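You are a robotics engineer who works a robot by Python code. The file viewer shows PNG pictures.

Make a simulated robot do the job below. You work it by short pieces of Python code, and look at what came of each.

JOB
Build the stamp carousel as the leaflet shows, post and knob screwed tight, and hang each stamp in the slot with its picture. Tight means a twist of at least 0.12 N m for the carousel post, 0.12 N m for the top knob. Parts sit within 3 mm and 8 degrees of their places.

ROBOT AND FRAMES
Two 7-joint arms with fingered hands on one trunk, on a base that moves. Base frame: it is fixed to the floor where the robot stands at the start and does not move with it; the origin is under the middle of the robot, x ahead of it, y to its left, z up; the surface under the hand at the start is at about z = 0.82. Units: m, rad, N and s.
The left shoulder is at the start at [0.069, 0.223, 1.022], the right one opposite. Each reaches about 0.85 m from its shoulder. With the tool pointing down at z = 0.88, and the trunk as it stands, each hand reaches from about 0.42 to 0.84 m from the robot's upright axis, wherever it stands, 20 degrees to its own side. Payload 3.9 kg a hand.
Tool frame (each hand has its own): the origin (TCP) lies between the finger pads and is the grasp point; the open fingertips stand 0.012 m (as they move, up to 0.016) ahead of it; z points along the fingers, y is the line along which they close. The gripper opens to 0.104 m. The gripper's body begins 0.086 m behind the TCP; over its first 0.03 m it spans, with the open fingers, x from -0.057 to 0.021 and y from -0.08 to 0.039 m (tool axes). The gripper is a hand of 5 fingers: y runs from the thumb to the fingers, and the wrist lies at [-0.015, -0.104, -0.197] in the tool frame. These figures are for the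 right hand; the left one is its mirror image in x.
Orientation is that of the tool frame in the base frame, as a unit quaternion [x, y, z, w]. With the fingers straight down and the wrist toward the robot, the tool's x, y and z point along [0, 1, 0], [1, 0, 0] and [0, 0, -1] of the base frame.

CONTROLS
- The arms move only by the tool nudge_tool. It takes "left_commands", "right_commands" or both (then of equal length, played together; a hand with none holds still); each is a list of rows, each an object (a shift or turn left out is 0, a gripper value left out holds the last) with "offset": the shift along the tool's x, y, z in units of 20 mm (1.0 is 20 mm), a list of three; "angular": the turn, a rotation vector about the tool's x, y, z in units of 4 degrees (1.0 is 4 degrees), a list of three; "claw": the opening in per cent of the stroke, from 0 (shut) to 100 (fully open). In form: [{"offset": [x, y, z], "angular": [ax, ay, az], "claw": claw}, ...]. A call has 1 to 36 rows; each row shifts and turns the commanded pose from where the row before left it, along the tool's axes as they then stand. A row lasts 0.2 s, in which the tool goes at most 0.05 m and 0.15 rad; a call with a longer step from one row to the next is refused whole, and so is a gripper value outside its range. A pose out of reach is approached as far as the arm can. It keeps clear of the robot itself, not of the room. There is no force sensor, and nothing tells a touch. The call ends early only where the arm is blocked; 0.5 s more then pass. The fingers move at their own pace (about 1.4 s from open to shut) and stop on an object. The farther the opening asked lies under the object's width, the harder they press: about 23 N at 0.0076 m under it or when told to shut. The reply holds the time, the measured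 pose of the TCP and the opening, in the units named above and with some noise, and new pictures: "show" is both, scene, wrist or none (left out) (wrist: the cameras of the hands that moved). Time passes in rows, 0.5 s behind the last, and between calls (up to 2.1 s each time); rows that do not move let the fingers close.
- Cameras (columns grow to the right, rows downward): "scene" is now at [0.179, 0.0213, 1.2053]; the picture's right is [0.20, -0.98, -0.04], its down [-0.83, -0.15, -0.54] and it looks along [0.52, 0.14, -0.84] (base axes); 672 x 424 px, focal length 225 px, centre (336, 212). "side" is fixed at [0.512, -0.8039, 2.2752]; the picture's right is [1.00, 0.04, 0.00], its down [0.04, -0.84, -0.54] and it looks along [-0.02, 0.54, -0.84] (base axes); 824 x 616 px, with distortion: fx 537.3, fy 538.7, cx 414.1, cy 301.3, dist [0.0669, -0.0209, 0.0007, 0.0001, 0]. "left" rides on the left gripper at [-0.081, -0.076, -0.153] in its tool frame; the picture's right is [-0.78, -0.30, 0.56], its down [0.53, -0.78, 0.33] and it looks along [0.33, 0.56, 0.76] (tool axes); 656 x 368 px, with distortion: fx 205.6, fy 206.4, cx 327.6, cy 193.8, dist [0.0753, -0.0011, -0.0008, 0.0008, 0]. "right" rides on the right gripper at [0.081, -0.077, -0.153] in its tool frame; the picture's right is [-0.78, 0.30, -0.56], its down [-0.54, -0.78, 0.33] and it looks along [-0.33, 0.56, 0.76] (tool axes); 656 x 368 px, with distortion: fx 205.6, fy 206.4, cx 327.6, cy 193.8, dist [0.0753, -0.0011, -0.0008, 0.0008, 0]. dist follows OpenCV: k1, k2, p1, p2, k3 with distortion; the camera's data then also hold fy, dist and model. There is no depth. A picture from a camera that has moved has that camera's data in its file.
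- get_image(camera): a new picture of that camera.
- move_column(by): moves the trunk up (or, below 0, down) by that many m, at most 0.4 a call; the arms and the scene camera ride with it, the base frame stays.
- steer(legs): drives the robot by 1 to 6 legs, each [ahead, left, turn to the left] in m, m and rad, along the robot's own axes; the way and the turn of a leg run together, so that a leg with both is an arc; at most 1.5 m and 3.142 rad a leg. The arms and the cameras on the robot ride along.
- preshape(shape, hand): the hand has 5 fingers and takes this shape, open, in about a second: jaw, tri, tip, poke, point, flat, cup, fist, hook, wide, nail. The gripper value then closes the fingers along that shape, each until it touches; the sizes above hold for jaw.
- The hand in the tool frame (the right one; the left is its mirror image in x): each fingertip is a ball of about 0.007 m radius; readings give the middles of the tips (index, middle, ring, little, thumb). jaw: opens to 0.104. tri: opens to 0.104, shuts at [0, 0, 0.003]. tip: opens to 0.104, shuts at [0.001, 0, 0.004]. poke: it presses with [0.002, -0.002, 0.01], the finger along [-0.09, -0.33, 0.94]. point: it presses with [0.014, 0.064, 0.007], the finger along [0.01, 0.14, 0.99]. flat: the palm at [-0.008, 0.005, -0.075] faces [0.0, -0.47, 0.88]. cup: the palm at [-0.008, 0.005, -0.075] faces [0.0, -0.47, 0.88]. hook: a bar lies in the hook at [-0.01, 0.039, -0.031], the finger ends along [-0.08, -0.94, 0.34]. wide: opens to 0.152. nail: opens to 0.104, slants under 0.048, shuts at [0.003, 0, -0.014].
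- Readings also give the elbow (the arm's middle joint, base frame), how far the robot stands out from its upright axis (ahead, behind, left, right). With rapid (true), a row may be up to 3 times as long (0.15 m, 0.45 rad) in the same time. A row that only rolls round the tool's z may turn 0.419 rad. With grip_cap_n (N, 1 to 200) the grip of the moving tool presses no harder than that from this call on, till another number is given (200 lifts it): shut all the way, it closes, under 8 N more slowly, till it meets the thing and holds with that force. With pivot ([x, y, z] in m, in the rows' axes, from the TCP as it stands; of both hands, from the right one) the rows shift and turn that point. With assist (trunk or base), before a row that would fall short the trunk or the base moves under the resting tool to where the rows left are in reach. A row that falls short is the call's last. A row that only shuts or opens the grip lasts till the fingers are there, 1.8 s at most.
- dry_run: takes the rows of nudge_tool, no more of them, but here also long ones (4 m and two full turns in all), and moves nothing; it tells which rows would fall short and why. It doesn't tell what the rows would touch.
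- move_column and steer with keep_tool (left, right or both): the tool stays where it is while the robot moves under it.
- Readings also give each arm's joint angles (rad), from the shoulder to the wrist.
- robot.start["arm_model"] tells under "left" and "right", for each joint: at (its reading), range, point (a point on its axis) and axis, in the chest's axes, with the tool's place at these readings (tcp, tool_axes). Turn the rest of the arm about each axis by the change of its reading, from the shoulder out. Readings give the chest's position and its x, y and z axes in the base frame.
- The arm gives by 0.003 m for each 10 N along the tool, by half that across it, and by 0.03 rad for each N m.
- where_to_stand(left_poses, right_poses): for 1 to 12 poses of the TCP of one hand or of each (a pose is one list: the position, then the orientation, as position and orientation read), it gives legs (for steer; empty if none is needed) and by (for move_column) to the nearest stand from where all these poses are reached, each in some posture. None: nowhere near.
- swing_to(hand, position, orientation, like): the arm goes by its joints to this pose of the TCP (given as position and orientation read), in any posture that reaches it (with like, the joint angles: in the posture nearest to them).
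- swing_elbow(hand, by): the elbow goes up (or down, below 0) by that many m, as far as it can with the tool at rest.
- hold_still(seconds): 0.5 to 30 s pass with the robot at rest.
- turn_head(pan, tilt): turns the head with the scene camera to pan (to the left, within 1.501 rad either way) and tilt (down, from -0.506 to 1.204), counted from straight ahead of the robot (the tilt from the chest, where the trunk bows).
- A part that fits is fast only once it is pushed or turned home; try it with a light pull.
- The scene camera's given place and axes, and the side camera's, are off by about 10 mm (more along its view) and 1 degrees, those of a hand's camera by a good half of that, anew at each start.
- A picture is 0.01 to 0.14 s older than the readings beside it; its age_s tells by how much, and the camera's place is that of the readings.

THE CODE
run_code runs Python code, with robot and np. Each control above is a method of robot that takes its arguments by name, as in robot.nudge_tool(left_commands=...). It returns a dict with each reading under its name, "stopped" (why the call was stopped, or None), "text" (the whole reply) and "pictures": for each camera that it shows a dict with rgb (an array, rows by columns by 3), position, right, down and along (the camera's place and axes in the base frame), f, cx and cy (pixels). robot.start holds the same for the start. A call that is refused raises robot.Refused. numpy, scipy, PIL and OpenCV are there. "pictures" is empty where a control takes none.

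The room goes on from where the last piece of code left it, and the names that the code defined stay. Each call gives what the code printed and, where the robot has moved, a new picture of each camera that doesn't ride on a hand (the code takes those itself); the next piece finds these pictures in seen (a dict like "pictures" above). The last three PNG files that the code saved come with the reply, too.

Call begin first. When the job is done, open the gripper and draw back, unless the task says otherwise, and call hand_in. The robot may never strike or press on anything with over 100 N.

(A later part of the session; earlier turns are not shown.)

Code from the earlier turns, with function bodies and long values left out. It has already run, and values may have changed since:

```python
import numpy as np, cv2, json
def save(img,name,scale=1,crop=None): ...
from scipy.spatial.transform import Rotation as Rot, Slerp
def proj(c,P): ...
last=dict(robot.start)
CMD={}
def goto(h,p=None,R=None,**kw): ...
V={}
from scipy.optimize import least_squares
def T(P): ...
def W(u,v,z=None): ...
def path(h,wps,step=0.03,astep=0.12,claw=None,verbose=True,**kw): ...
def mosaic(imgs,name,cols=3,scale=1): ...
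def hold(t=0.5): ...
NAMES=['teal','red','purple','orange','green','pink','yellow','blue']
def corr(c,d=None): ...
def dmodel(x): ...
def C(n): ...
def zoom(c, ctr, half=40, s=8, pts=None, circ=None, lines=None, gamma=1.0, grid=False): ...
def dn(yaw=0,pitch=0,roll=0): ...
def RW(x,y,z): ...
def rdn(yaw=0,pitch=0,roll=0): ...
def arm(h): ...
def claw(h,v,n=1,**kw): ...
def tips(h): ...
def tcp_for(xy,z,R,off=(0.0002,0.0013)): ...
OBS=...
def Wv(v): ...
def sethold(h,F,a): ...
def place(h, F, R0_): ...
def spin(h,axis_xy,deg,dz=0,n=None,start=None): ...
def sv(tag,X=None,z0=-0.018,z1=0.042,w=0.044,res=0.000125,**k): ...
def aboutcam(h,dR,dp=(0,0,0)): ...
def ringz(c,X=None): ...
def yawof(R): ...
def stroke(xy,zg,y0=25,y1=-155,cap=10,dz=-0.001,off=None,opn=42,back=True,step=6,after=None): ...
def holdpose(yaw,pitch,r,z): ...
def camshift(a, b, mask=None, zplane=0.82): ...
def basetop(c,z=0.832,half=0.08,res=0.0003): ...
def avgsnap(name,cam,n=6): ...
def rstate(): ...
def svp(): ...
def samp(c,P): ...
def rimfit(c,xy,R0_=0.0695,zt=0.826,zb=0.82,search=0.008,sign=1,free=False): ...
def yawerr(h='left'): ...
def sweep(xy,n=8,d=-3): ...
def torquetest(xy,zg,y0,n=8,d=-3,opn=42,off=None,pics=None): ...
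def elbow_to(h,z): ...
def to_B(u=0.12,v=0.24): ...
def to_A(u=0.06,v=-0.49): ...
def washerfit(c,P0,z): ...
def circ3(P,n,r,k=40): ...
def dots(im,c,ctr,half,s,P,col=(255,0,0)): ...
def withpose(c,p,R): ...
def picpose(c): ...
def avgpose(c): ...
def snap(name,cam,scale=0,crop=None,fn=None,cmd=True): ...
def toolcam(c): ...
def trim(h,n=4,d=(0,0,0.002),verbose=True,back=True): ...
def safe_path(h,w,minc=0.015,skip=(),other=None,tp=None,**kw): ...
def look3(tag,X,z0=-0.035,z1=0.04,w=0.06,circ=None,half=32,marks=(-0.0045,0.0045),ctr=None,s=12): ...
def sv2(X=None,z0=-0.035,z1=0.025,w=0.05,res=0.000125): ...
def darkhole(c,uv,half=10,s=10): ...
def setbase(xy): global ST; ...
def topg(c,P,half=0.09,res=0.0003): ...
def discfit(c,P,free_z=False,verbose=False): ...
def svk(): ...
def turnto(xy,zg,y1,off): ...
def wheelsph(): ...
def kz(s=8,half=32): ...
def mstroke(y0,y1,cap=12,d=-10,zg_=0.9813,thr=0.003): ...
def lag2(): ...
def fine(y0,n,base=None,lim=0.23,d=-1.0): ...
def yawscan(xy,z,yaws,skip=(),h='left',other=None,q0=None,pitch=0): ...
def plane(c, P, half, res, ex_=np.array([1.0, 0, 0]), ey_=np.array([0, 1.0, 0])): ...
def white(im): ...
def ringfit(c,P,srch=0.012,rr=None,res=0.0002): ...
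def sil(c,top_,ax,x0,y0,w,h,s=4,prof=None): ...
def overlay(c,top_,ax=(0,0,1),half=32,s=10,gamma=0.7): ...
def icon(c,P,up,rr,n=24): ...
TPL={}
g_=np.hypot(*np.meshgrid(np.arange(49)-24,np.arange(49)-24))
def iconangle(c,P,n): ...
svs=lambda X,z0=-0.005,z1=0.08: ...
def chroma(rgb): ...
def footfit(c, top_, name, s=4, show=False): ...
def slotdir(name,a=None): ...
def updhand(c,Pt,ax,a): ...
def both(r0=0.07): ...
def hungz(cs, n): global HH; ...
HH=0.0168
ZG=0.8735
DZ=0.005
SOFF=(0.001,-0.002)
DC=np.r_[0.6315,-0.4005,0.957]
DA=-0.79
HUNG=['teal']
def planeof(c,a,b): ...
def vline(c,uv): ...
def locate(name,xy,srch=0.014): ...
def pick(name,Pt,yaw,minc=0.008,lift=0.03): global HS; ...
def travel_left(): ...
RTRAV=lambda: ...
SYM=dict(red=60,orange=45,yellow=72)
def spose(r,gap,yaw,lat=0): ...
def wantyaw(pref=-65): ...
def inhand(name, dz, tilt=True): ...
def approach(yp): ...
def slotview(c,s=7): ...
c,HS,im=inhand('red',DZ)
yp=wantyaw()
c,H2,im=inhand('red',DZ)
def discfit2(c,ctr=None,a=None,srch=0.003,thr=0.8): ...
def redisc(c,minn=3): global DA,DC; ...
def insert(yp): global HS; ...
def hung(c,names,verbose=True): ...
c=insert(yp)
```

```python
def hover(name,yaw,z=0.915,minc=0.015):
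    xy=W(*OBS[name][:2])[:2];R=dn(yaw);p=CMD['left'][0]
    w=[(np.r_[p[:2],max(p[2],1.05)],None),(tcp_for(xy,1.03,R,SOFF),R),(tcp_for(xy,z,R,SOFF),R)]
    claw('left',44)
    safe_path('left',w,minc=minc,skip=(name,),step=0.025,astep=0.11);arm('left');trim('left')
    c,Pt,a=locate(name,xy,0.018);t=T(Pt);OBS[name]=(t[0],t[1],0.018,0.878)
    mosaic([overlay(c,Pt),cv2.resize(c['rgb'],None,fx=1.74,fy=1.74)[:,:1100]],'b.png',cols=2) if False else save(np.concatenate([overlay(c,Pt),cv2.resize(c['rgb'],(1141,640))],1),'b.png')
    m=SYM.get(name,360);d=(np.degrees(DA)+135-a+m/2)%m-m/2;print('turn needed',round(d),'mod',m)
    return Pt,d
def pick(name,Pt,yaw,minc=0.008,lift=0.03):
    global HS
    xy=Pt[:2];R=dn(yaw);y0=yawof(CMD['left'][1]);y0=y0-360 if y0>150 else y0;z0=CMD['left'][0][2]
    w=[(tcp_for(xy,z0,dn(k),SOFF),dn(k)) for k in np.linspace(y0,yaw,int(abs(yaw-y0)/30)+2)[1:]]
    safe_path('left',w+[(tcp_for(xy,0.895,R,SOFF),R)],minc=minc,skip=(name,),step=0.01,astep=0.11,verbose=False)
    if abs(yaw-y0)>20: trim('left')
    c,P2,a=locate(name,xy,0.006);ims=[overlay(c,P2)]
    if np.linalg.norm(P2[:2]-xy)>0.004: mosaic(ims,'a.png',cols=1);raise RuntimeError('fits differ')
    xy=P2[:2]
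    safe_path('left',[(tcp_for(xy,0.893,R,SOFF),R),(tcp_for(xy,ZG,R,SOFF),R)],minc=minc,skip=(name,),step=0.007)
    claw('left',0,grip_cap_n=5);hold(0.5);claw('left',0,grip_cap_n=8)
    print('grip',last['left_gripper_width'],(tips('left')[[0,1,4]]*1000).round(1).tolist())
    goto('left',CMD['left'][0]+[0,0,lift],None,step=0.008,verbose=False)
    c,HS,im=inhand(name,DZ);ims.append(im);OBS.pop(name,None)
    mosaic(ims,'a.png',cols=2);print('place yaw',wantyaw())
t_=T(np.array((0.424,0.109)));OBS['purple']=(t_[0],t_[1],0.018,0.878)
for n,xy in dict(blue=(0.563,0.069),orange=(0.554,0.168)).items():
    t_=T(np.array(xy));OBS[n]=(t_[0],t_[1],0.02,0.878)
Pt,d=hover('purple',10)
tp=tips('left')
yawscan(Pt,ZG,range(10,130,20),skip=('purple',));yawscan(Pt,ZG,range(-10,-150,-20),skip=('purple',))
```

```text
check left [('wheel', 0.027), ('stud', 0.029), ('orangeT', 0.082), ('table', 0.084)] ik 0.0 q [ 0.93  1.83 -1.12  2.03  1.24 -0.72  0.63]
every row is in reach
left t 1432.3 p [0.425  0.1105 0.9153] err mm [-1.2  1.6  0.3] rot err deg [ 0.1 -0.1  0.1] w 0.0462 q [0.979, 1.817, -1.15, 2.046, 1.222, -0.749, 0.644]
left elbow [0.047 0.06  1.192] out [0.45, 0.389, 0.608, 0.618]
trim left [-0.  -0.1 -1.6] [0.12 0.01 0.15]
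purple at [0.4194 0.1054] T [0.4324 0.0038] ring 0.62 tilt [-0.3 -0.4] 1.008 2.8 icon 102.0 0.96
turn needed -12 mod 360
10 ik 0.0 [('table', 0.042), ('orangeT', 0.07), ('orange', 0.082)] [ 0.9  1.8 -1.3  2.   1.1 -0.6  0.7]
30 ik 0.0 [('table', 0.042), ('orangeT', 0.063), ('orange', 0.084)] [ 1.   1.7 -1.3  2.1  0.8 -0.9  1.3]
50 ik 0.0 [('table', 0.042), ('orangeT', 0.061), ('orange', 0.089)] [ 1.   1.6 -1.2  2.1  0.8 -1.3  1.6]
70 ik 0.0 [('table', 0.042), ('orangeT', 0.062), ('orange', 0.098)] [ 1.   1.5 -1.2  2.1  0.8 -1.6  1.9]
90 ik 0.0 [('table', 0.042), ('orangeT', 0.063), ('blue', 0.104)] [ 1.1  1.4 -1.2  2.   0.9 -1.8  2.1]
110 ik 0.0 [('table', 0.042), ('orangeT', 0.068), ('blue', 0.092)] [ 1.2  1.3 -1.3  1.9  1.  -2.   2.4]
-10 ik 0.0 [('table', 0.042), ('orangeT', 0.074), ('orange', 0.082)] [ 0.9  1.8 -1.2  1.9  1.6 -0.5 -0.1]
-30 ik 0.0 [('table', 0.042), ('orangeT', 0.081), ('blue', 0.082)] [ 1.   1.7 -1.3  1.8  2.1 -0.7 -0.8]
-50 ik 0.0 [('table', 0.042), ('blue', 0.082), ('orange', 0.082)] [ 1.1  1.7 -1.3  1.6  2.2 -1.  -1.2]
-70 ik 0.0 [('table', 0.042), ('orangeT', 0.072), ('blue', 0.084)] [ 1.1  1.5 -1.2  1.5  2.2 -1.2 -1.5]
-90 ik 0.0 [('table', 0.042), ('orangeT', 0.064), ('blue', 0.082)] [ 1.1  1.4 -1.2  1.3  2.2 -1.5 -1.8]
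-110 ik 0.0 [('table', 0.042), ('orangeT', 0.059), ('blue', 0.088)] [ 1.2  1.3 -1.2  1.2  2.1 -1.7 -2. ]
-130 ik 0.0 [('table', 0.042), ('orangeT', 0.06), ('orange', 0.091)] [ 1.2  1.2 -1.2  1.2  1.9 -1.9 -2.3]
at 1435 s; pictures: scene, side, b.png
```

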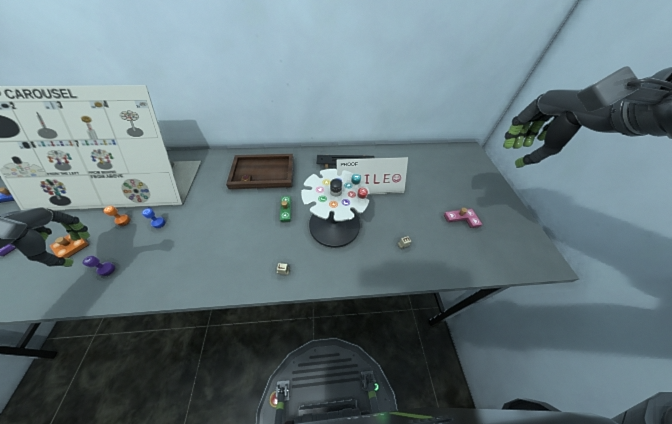

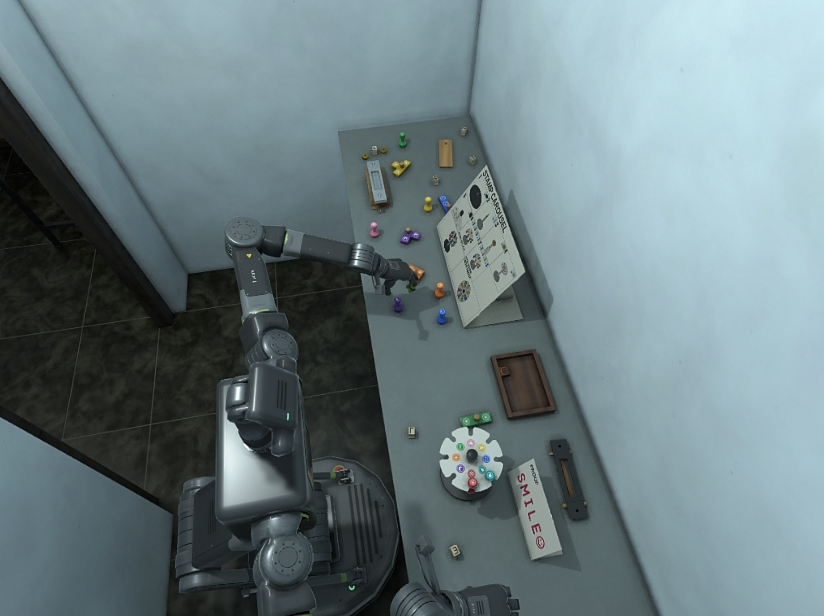

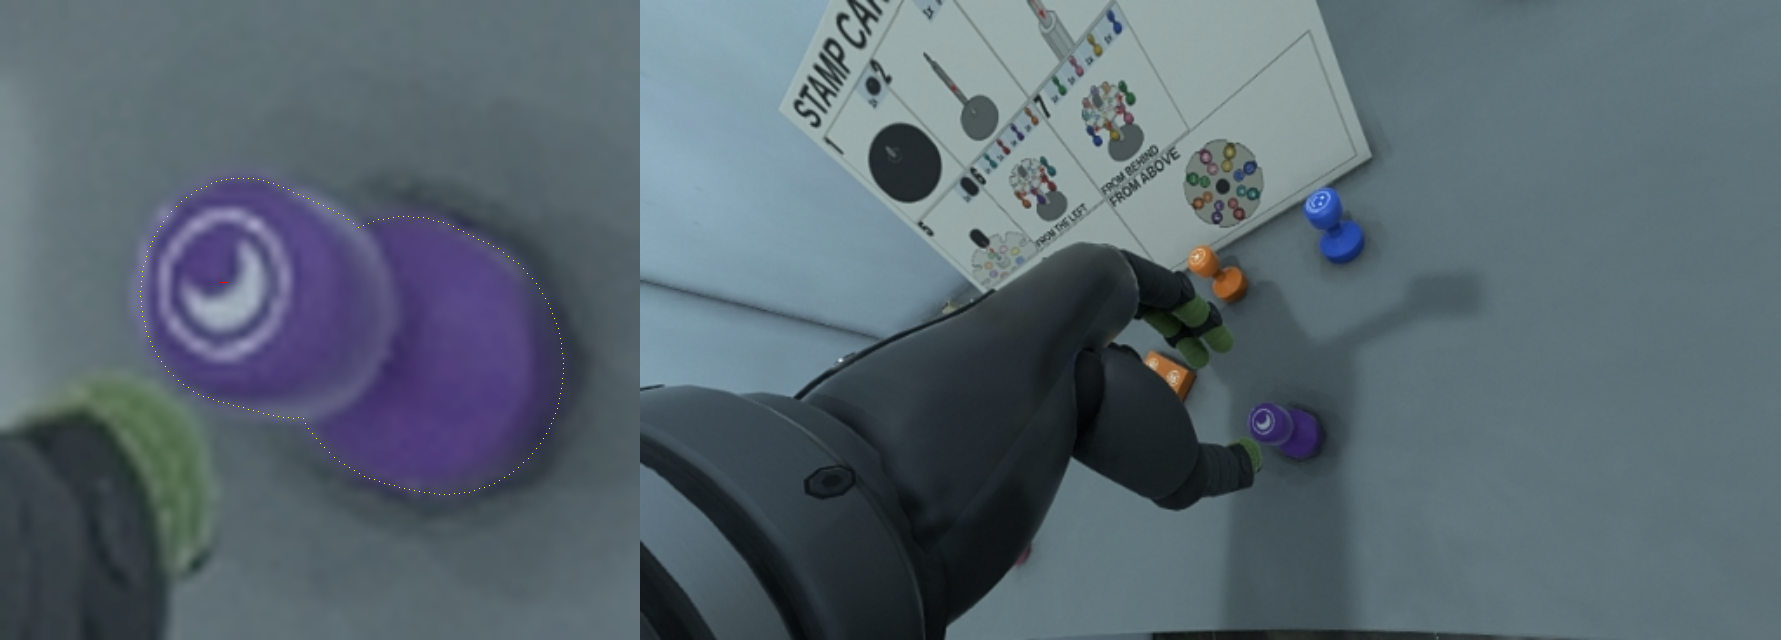

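```python
def approach(yp):
    R=spose(0.105,0.09,yp)[1];p=CMD['left'][0]
    look=np.r_[(DC+0.012*R[:,0]-0.012*R[:,1])[:2],1.065]
    safe_path('left',[(np.r_[p[:2],max(p[2],1.04)],None),((look+np.r_[p[:2],1.08])/2+[0,0,0.0],None),(look,R)] if p[2]<1.04 else [(look,R)],minc=0.02,step=0.025,astep=0.1);trim('left')
    c=snap('l','left');redisc(c);hung(c,HUNG)
    safe_path('left',[(np.r_[spose(0.105,0.09,yp)[0][:2],1.065],R),spose(0.105,0.06,yp),spose(0.105,0.0045,yp)],minc=0.008,skip=('wheel','stud'),step=0.012);trim('left')
    c=snap('l','left');redisc(c);return c
pick('purple',Pt,-25)
yp=wantyaw();c=approach(yp);c,HS,im=inhand('purple',DZ)
mosaic([slotview(c),im],'b.png',cols=2);save(c,'c.png',2)
```

```text
check left [('table', 0.064), ('orangeT', 0.083), ('blue', 0.087), ('orange', 0.089)] ik 0.0 q [ 1.04  1.77 -1.25  1.82  1.96 -0.7  -0.57]
every row is in reach
trim left [ 0.4 -0.1  0.9] [-0.15 -0.26  0.19]
purple at [0.421  0.1063] T [0.4342 0.0044] ring 0.68 tilt [-0.6 -0.4] 1.014 2.4 icon 100.0 0.96
check left [('table', 0.042), ('blue', 0.079), ('orangeT', 0.079), ('orange', 0.082)] ik 0.0 q [ 1.05  1.74 -1.34  1.8   1.95 -0.64 -0.59]
every row is in reach
left t 1441.0 p [0.4216 0.1045 0.8721] err mm [-1.1 -0.5 -1.4] rot err deg [-0.2  0.1 -0.2] w 0.0462 q [1.049, 1.742, -1.33, 1.805, 1.957, -0.651, -0.595]
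grip 0.0135 [[-8.9, 11.2, 4.0], [9.0, 12.3, 3.7], [0.2, -18.0, 4.0]]
purple top in tool [ 1.  -1.7 -5. ] ring 0.58 tilt tool [ 1.4 -0.3] 0.966 0.8 icon 126.0 0.97 w 0.0129
place yaw -36.316817998661975
check left [('stud', 0.063), ('wheel', 0.078), ('table', 0.089), ('orangeT', 0.1)] ik 0.0 q [ 1.55  0.32 -1.11  1.84  1.12 -1.59  0.76]
every row is in reach
left t 1452.0 p [ 0.6242 -0.3887  1.0629] err mm [-0.7 -2.9 -2.1] rot err deg [-0.1  0.3 -0.4] w 0.0149 q [1.559, 0.314, -1.107, 1.848, 1.133, -1.59, 0.766]
trim left [-1.7 -2.5 -0.8] [-0.03  0.27 -0.38]
disc [ 0.6321 -0.4021] -0.784 ['teal', 'purple', 'orange', 'green', 'blue'] 0.64
   teal r 59.5 lat -0.4 turn -2 ring 0.43 match 0.95
   red r 60.2 lat 0.5 turn 2 ring 0.69 match 0.81
disc [ 0.632  -0.4021  0.957 ] -0.786 6 0.52
check left [('other', 0.078), ('base', 0.126), ('table', 0.142), ('dieE', 0.142)] ik 0.0001 q [ 1.45  0.14 -1.33  2.02  0.89 -1.6   1.11]
every row is in reach
left t 1458.9 p [ 0.5599 -0.4778  0.9747] err mm [0.7 0.2 1.4] rot err deg [0.1 0.3 0.1] w 0.0144 q [1.51, 0.148, -1.363, 2.012, 0.941, -1.562, 1.143]
trim left [0.8 0.3 0.9] [0.07 0.24 0.12]
(colour fit) disc [ 0.6314 -0.4014] -0.803 ['green'] 9
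purple top in tool [ 1.4 -1.4 -5. ] ring 0.55 tilt tool [-0.3  1.3] 0.985 6.0 icon 122.0 0.97 w 0.0144
at 1461 s; pictures: scene, side, a.png, b.png, c.png
```

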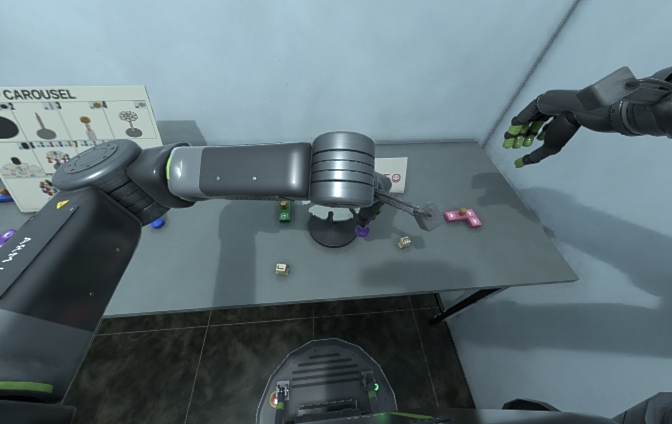

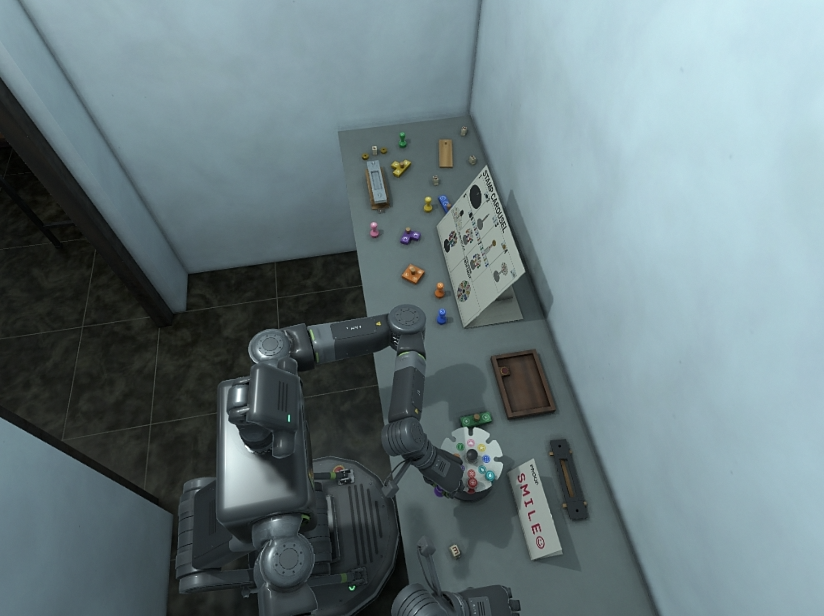

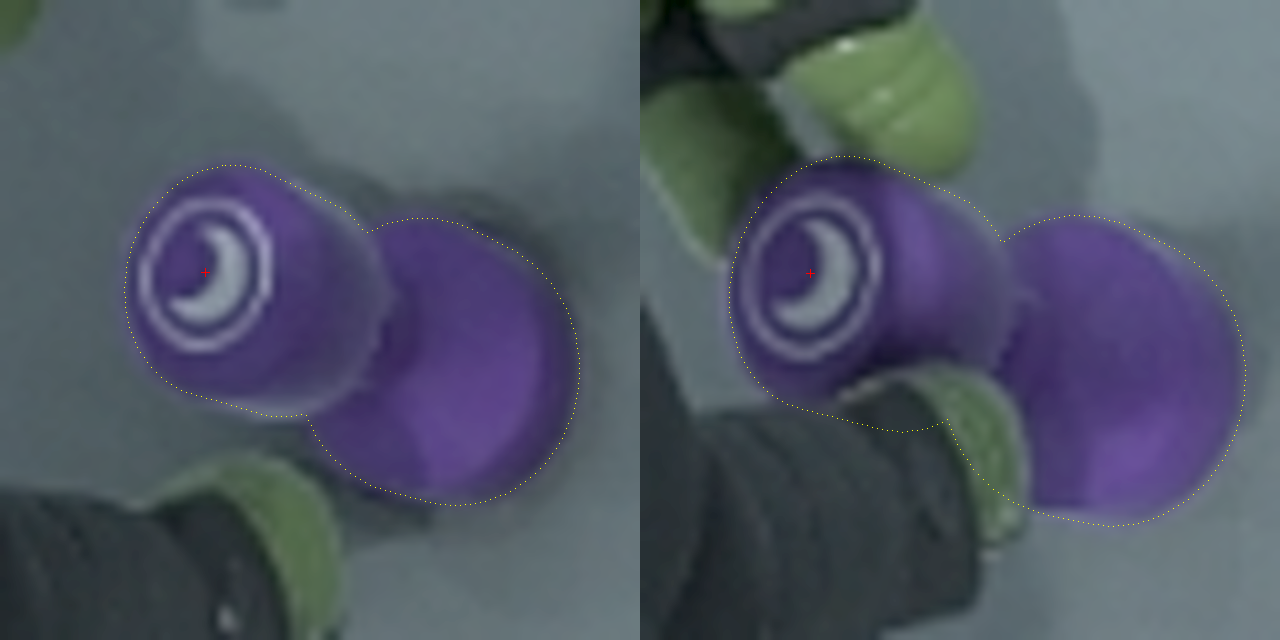

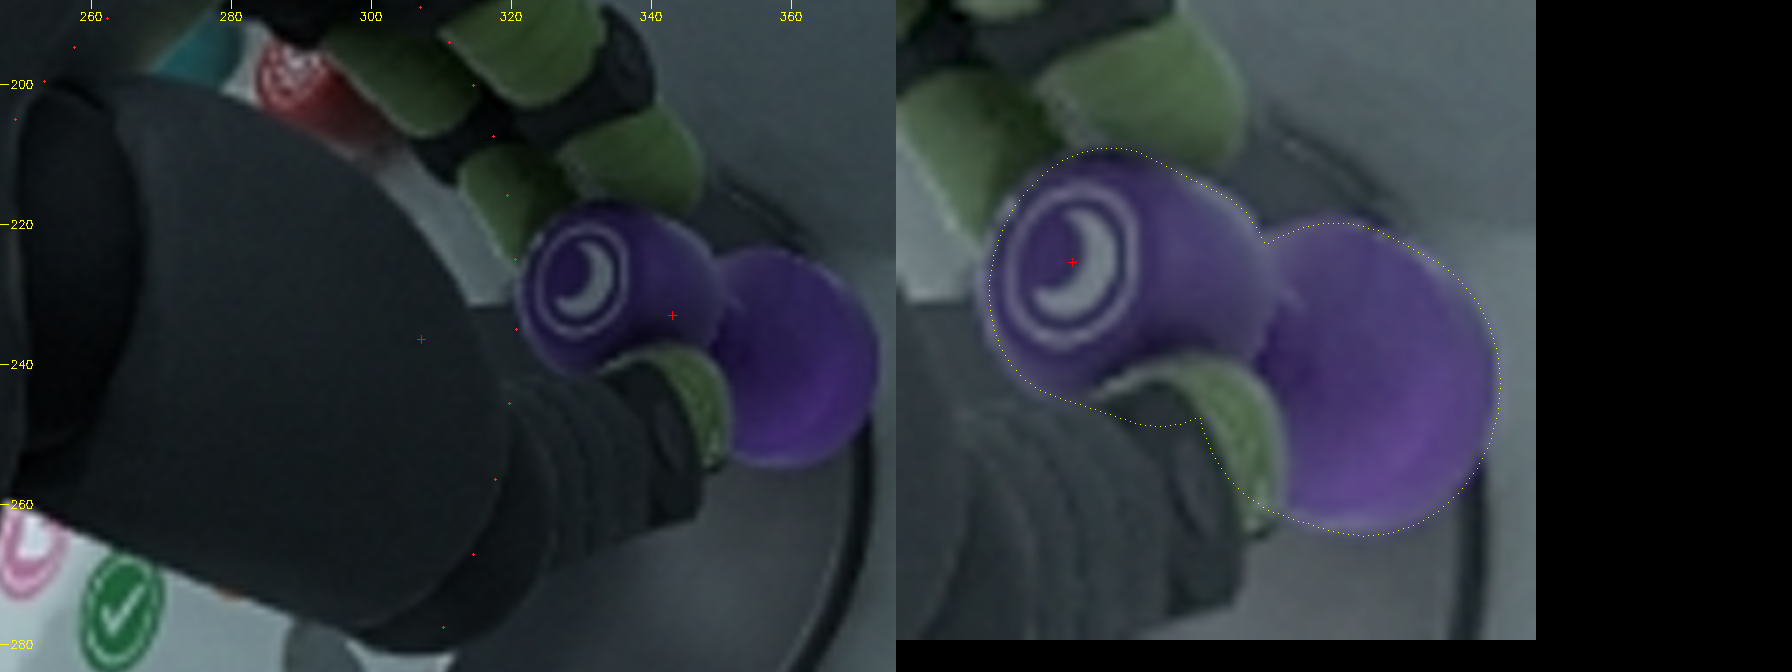

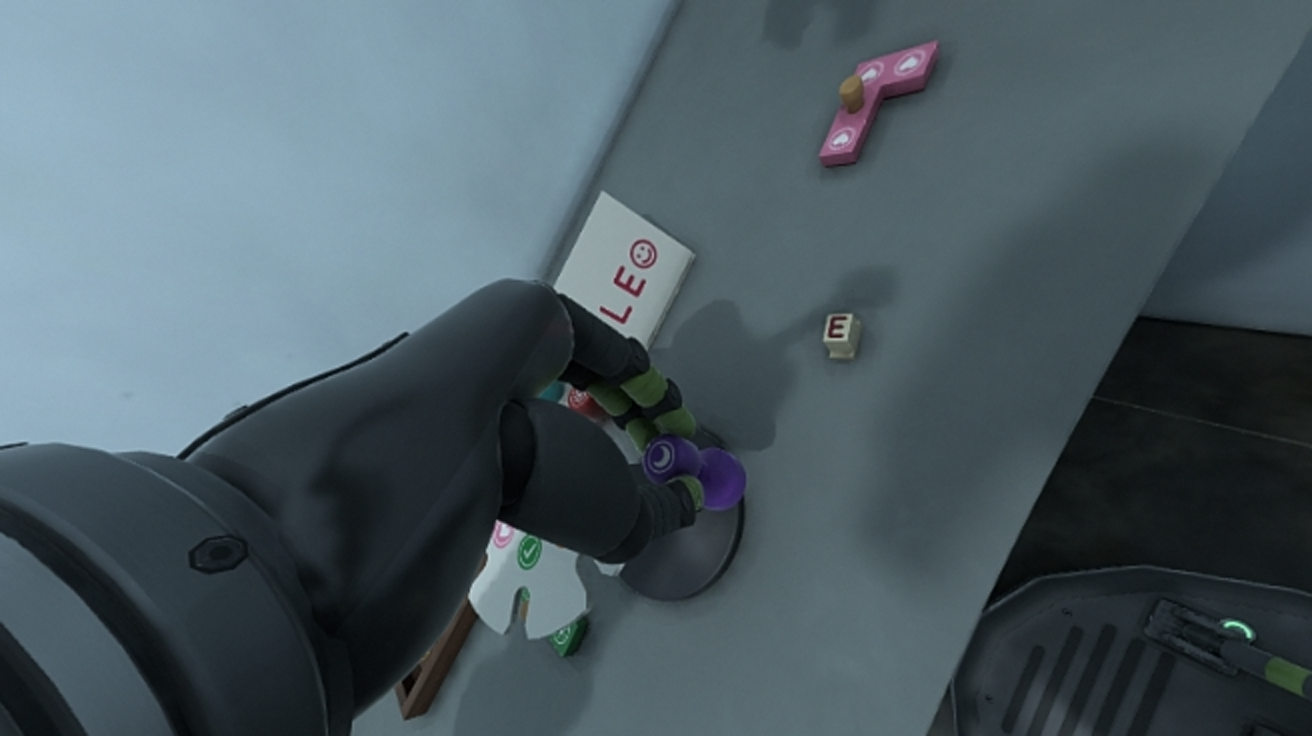

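```python
def discfit2(c,ctr=None,a=None,srch=0.003,thr=0.8):
    ctr=DC.copy() if ctr is None else ctr;a=DA if a is None else a;res=1.25*0.0077/24;m=(g_<20.5).astype(np.float32);obs={}
    H_,W_=c['rgb'].shape[:2]
    for k,n in enumerate(NAMES):
        an=a-k*np.pi/4;d=np.array([np.cos(an),np.sin(an),0]);P0=ctr+0.0369*d;u=-d;r=np.array([u[1],-u[0],0])
        uv=proj(c,P0)
        if not(14<uv[0]<W_-14 and 12<uv[1]<H_-12): continue
        im,_,_=plane(c,P0,24*res+srch,res,r,-u);g=white(im);t=white(TPL[n]);ns=(g.shape[0]-49)//2
        t0=(t-(t*m).sum()/m.sum())*m;t0/=np.sqrt((t0**2).sum())
        cc=lambda A,K:cv2.matchTemplate(A.astype(np.float32),K.astype(np.float32),cv2.TM_CCORR)
        s=cc(g,t0)/np.sqrt(np.maximum(cc(g*g,m)-cc(g,m)**2/m.sum(),1e-6))
        i,j=np.unravel_index(np.argmax(s),s.shape)
        if s[i,j]<thr or min(i,j)==0 or max(i,j)==s.shape[0]-1: continue
        dx=0.5*(s[i,j-1]-s[i,j+1])/(s[i,j-1]-2*s[i,j]+s[i,j+1]);dy=0.5*(s[i-1,j]-s[i+1,j])/(s[i-1,j]-2*s[i,j]+s[i+1,j])
        obs[n]=P0+r*(j+dx-ns)*res-u*(i+dy-ns)*res
    if len(obs)<1: return ctr,a,[],9.
    wa=40. if len(obs)<3 else 3.
    f=lambda x:np.r_[np.concatenate([(dmodel(np.r_[x[0],x[1],ctr[2],0.0369,x[2]])[n]-P)[:2] for n,P in obs.items()])*1000,(x[2]-a)*wa]
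    s=least_squares(f,np.r_[ctr[:2],a],loss='soft_l1',f_scale=0.3,x_scale=[0.001,0.001,0.02])
    return np.r_[s.x[:2],ctr[2]],s.x[2],list(obs),round(float(np.abs(s.fun).max()),2)
def redisc(c,minn=1):
    global DC,DA
    ctr,a,ns,res=discfit2(c,thr=0.75)
    print('disc',ctr[:2].round(4),round(a,3),ns,res)
    if len(ns)>=minn and res<0.8: DC,DA=ctr,a;return True
    return False
def insert(yp):
    global HS
    n=HS['name'];ims=[]
    redisc(snap('l','left'))
    path('left',[spose(0.10,0.0045,yp),spose(0.086,0.0045,yp)],step=0.006,verbose=False)
    redisc(snap('l','left'));ims.append(slotview(C('l')))
    goto('left',*spose(0.0655,0.0045,yp),step=0.003)
    t0=HS['top'].copy();c,H2,_=inhand(n,DZ,False);d0=DC.copy();ok=redisc(c);ims.append(slotview(c))
    if np.linalg.norm(H2['top']-t0)>0.0015 or np.linalg.norm(DC-d0)>0.0025: mosaic(ims,'a.png',cols=2);raise RuntimeError('something moved')
    HS['top']=H2['top']
    path('left',[spose(0.0600,0.003,yp),spose(0.0600,0.0007,yp)],step=0.0015)
    c,H2,_=inhand(n,DZ,False);redisc(c);ims.append(slotview(c))
    claw('left',22);print('open',(tips('left')[[0,1,4]]*1000).round(1).tolist())
    goto('left',CMD['left'][0]-0.0012*CMD['left'][1][:,1],None,verbose=False)
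    goto('left',CMD['left'][0]+[0,0,0.016],None,step=0.003,verbose=False)
    goto('left',CMD['left'][0]+[0,0,0.024],None,step=0.008,verbose=False)
    HUNG.append(n);c=snap('l','left');redisc(c);ims.append(slotview(c));mosaic(ims,'a.png',cols=2)
    return c
def survey(yaws=(-100,),z=1.03):
    cs=[]
    for yv in yaws:
        R=dn(yv);p=np.r_[(DC+0.03*R[:,0])[:2],z]
        y0=yawof(CMD['left'][1]);y0=y0-360 if y0>110 else y0;p0=CMD['left'][0]
        ks=np.linspace(0,1,int(abs(yv-y0)/30)+2)[1:]
        path('left',[(np.r_[p0[:2],z],None)]+[(np.r_[(p0+(p-p0)*k)[:2],z],dn(y0+(yv-y0)*k)) for k in ks],verbose=False,astep=0.12)
        c=snap('sv','left');redisc(c,3);hung(c,HUNG);cs.append(c)
    return cs
c=insert(yp);cs_=survey()
save(zoom(cs_[0],DC,(110,90),6),'b.png')
```

```text
disc [ 0.6321 -0.4014] -0.784 ['green'] 0.0
disc [ 0.6321 -0.4014] -0.784 [] 9.0
left t 1464.4 p [ 0.5857 -0.4502  0.9727] err mm [-1.  -0.5 -0.6] rot err deg [-0.  -0.2  0.1] w 0.0144 q [1.484, 0.253, -1.349, 1.997, 0.929, -1.463, 1.058]
purple top in tool [ 1.4 -1.4 -5. ] ring 0.6 tilt tool [-0.3  1.3] 0 0 icon 124.0 0.98 w 0.0144
disc [ 0.6321 -0.4014] -0.784 [] 9.0
left t 1466.0 p [ 0.5901 -0.4461  0.9703] err mm [-0.4 -0.3  0.8] rot err deg [ 0.  -0.   0.1] w 0.0144 q [1.475, 0.267, -1.353, 1.995, 0.923, -1.45, 1.045]
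purple top in tool [ 1.4 -1.4 -5. ] ring 0.6 tilt tool [-0.3  1.3] 0 0 icon 124.0 0.97 w 0.0144
disc [ 0.6321 -0.4014] -0.784 [] 9.0
open [[-7.7, 16.8, 3.6], [9.3, 16.9, 3.3], [0.6, -20.7, 2.7]]
disc [ 0.6321 -0.4014] -0.784 [] 9.0
disc [ 0.6312 -0.4027] -0.767 ['teal', 'purple', 'orange', 'green', 'pink', 'yellow', 'blue'] 0.7
   red r 61.1 lat 0.7 turn 3 ring 0.55 match 0.71
   purple r 59.2 lat -0.2 turn -5 ring 0.58 match 0.94
disc [ 0.6312 -0.4027  0.957 ] -0.767 7 0.69
at 1474 s; pictures: scene, side, a.png, b.png
```

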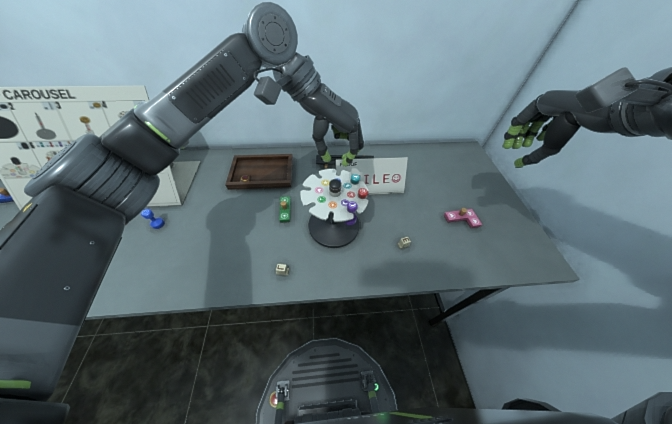

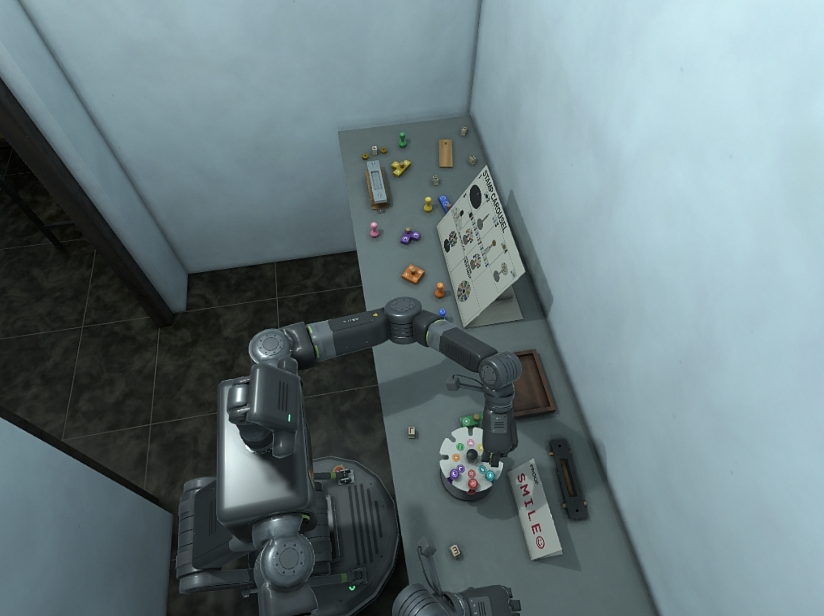

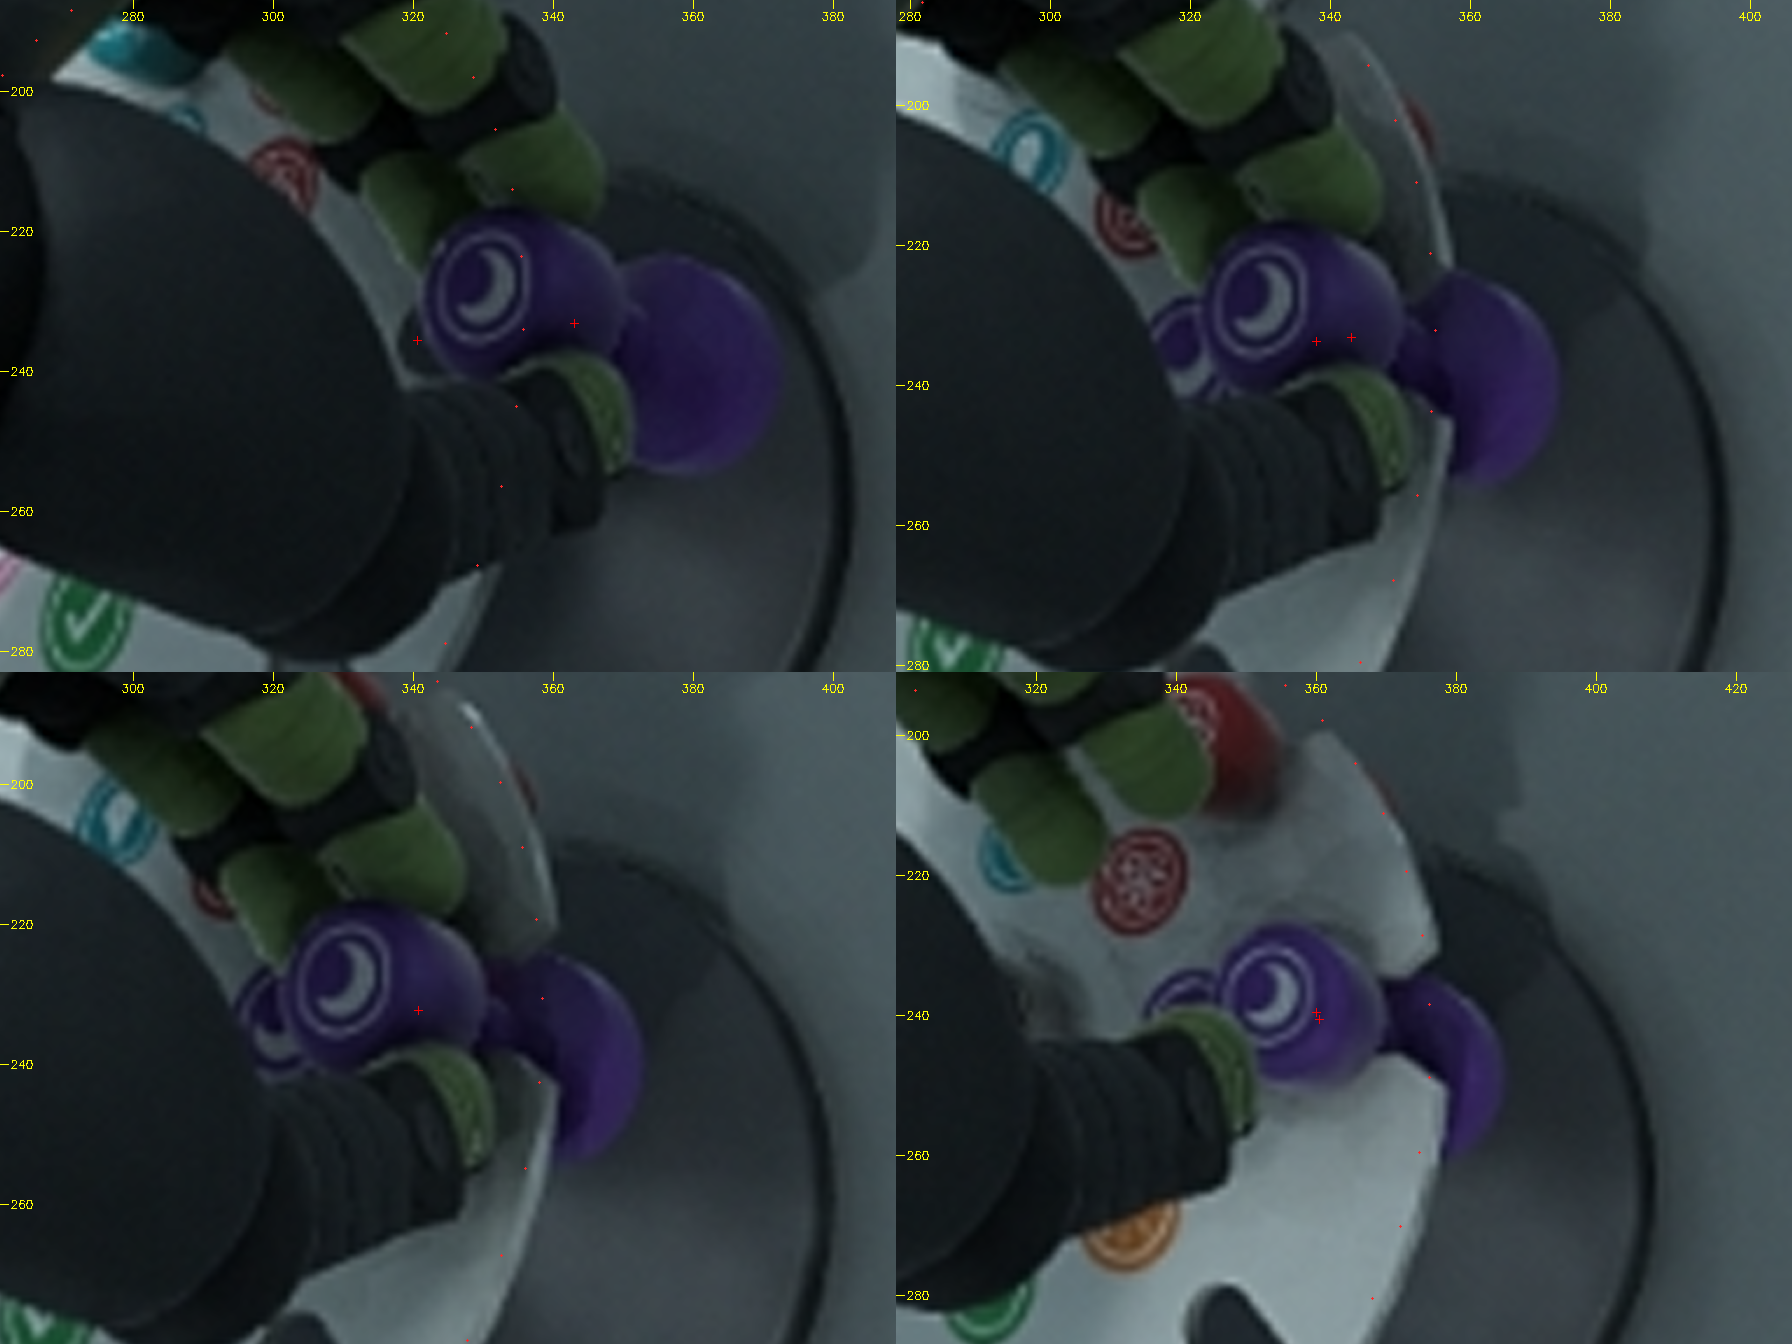

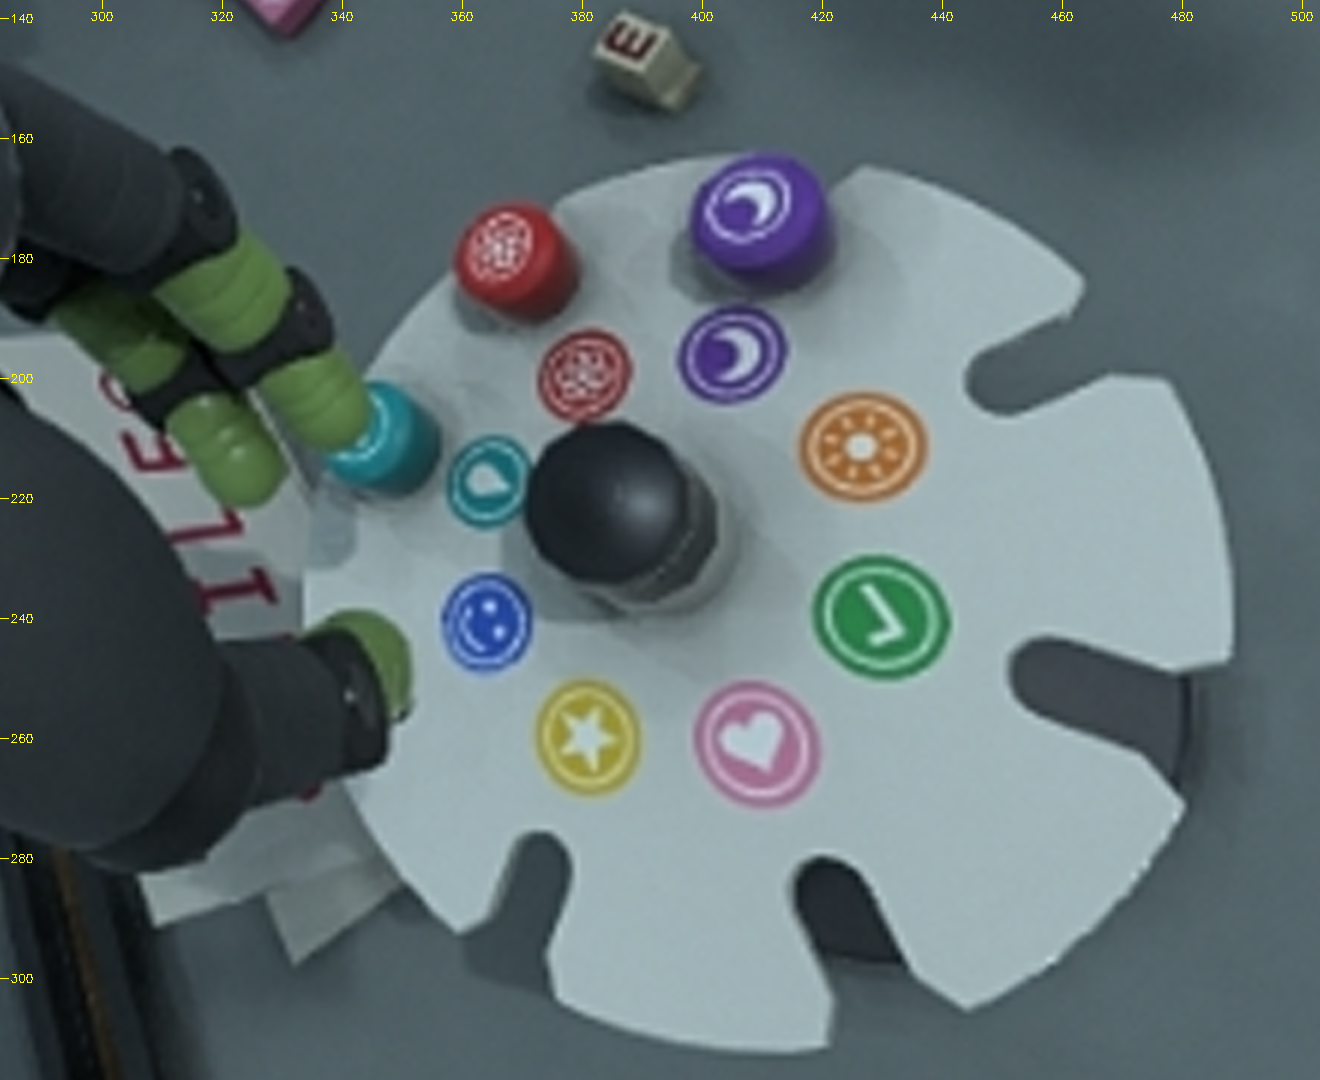

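```python
Pt,d=hover('orange',10)
tp=tips('left')
yawscan(Pt,ZG,range(10,71,30),skip=('orange',));yawscan(Pt,ZG,range(-20,-100,-30),skip=('orange',))
print('at the slot');q0=np.array([1.5,0.3,-1.35,2.0,0.93,-1.45,1.05])
yawscan(DC+slotdir('orange')*0.105,0.973,range(-35,30,15),q0=q0);yawscan(DC+slotdir('orange')*0.105,0.973,range(-60,-181,-30),q0=q0)
```

```text
check left [('leaflet', 0.033), ('stud', 0.037), ('wheel', 0.046), ('blue', 0.074)] ik 0.0001 q [ 1.17  1.36 -1.12  1.51  1.26 -0.95  0.38]
every row is in reach
left t 1481.7 p [0.5584 0.1699 0.9123] err mm [ 2.2  2.  -2.7] rot err deg [-0.3 -0.3 -0.1] w 0.0443 q [1.122, 1.354, -1.059, 1.515, 1.246, -0.962, 0.379]
left elbow [0.176 0.052 1.111] out [0.581, 0.388, 0.599, 0.618]
trim left [ 1.3  1.3 -0.6] [-0.27 -0.3  -0.09]
orange at [0.5521 0.1655] T [0.5756 0.031 ] ring 0.45 tilt [-0.6 -0.7] 1.032 2.5 icon 202.0 0.92
turn needed -21 mod 45
10 ik 0.0 [('leaflet', 0.015), ('table', 0.042), ('orangeT', 0.064)] [ 1.1  1.4 -1.1  1.5  1.2 -0.8  0.4]
40 ik 0.0 [('leaflet', 0.017), ('table', 0.042), ('blue', 0.046)] [ 1.1  1.3 -1.1  1.6  0.8 -1.2  1.1]
70 ik 0.0 [('leaflet', 0.025), ('blue', 0.033), ('table', 0.042)] [ 1.1  1.1 -1.1  1.5  0.7 -1.6  1.6]
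-20 ik 0.0 [('leaflet', 0.015), ('table', 0.042), ('orangeT', 0.05)] [ 1.1  1.3 -1.1  1.3  1.8 -0.9 -0.5]
-50 ik 0.0 [('leaflet', 0.02), ('table', 0.042), ('blue', 0.043)] [ 1.2  1.1 -1.   0.9  2.  -1.3 -1.2]
-80 ik 0.0007 [('leaflet', 0.03), ('blue', 0.035), ('table', 0.042)] [ 1.4  0.7 -1.1  0.1  1.8 -1.8 -2. ]
at the slot
-35 ik 0.0 [('disc', 0.004), ('knob', 0.043), ('base', 0.124)] [ 1.5  0.4 -1.3  2.3  1.  -1.5  1.2]
-20 ik 0.0 [('disc', 0.003), ('knob', 0.042), ('base', 0.123)] [ 1.5  0.3 -1.4  2.3  0.9 -1.7  1.4]
-5 ik 0.0 [('disc', 0.003), ('knob', 0.044), ('base', 0.123)] [ 1.5  0.2 -1.4  2.2  0.9 -1.9  1.7]
10 ik 0.0 [('disc', 0.003), ('knob', 0.044), ('other', 0.109)] [ 1.6  0.1 -1.5  2.1  1.  -2.   2. ]
25 ik 0.0 [('disc', 0.003), ('knob', 0.049), ('other', 0.099)] [ 1.8  0.1 -1.6  2.1  1.2 -2.   2.3]
-60 ik 0.0 [('disc', 0.004), ('knob', 0.043), ('base', 0.124)] [ 1.5  0.5 -1.3  2.2  1.2 -1.3  0.6]
-90 ik 0.0 [('disc', 0.011), ('knob', 0.048), ('base', 0.126)] [ 1.5  0.5 -1.3  2.   1.6 -1.1 -0.1]
-120 ik 0.0 [('disc', 0.014), ('knob', 0.061), ('base', 0.127)] [ 1.5  0.4 -1.3  1.8  1.9 -1.3 -0.8]
-150 ik 0.0 [('disc', 0.004), ('knob', 0.054), ('base', 0.125)] [ 1.5  0.3 -1.3  1.6  2.  -1.6 -1.3]
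-180 ik 0.0 [('disc', 0.004), ('knob', 0.04), ('base', 0.124)] [ 1.5  0.1 -1.3  1.4  2.1 -1.9 -1.7]
at 1485 s; pictures: scene, side, b.png
```

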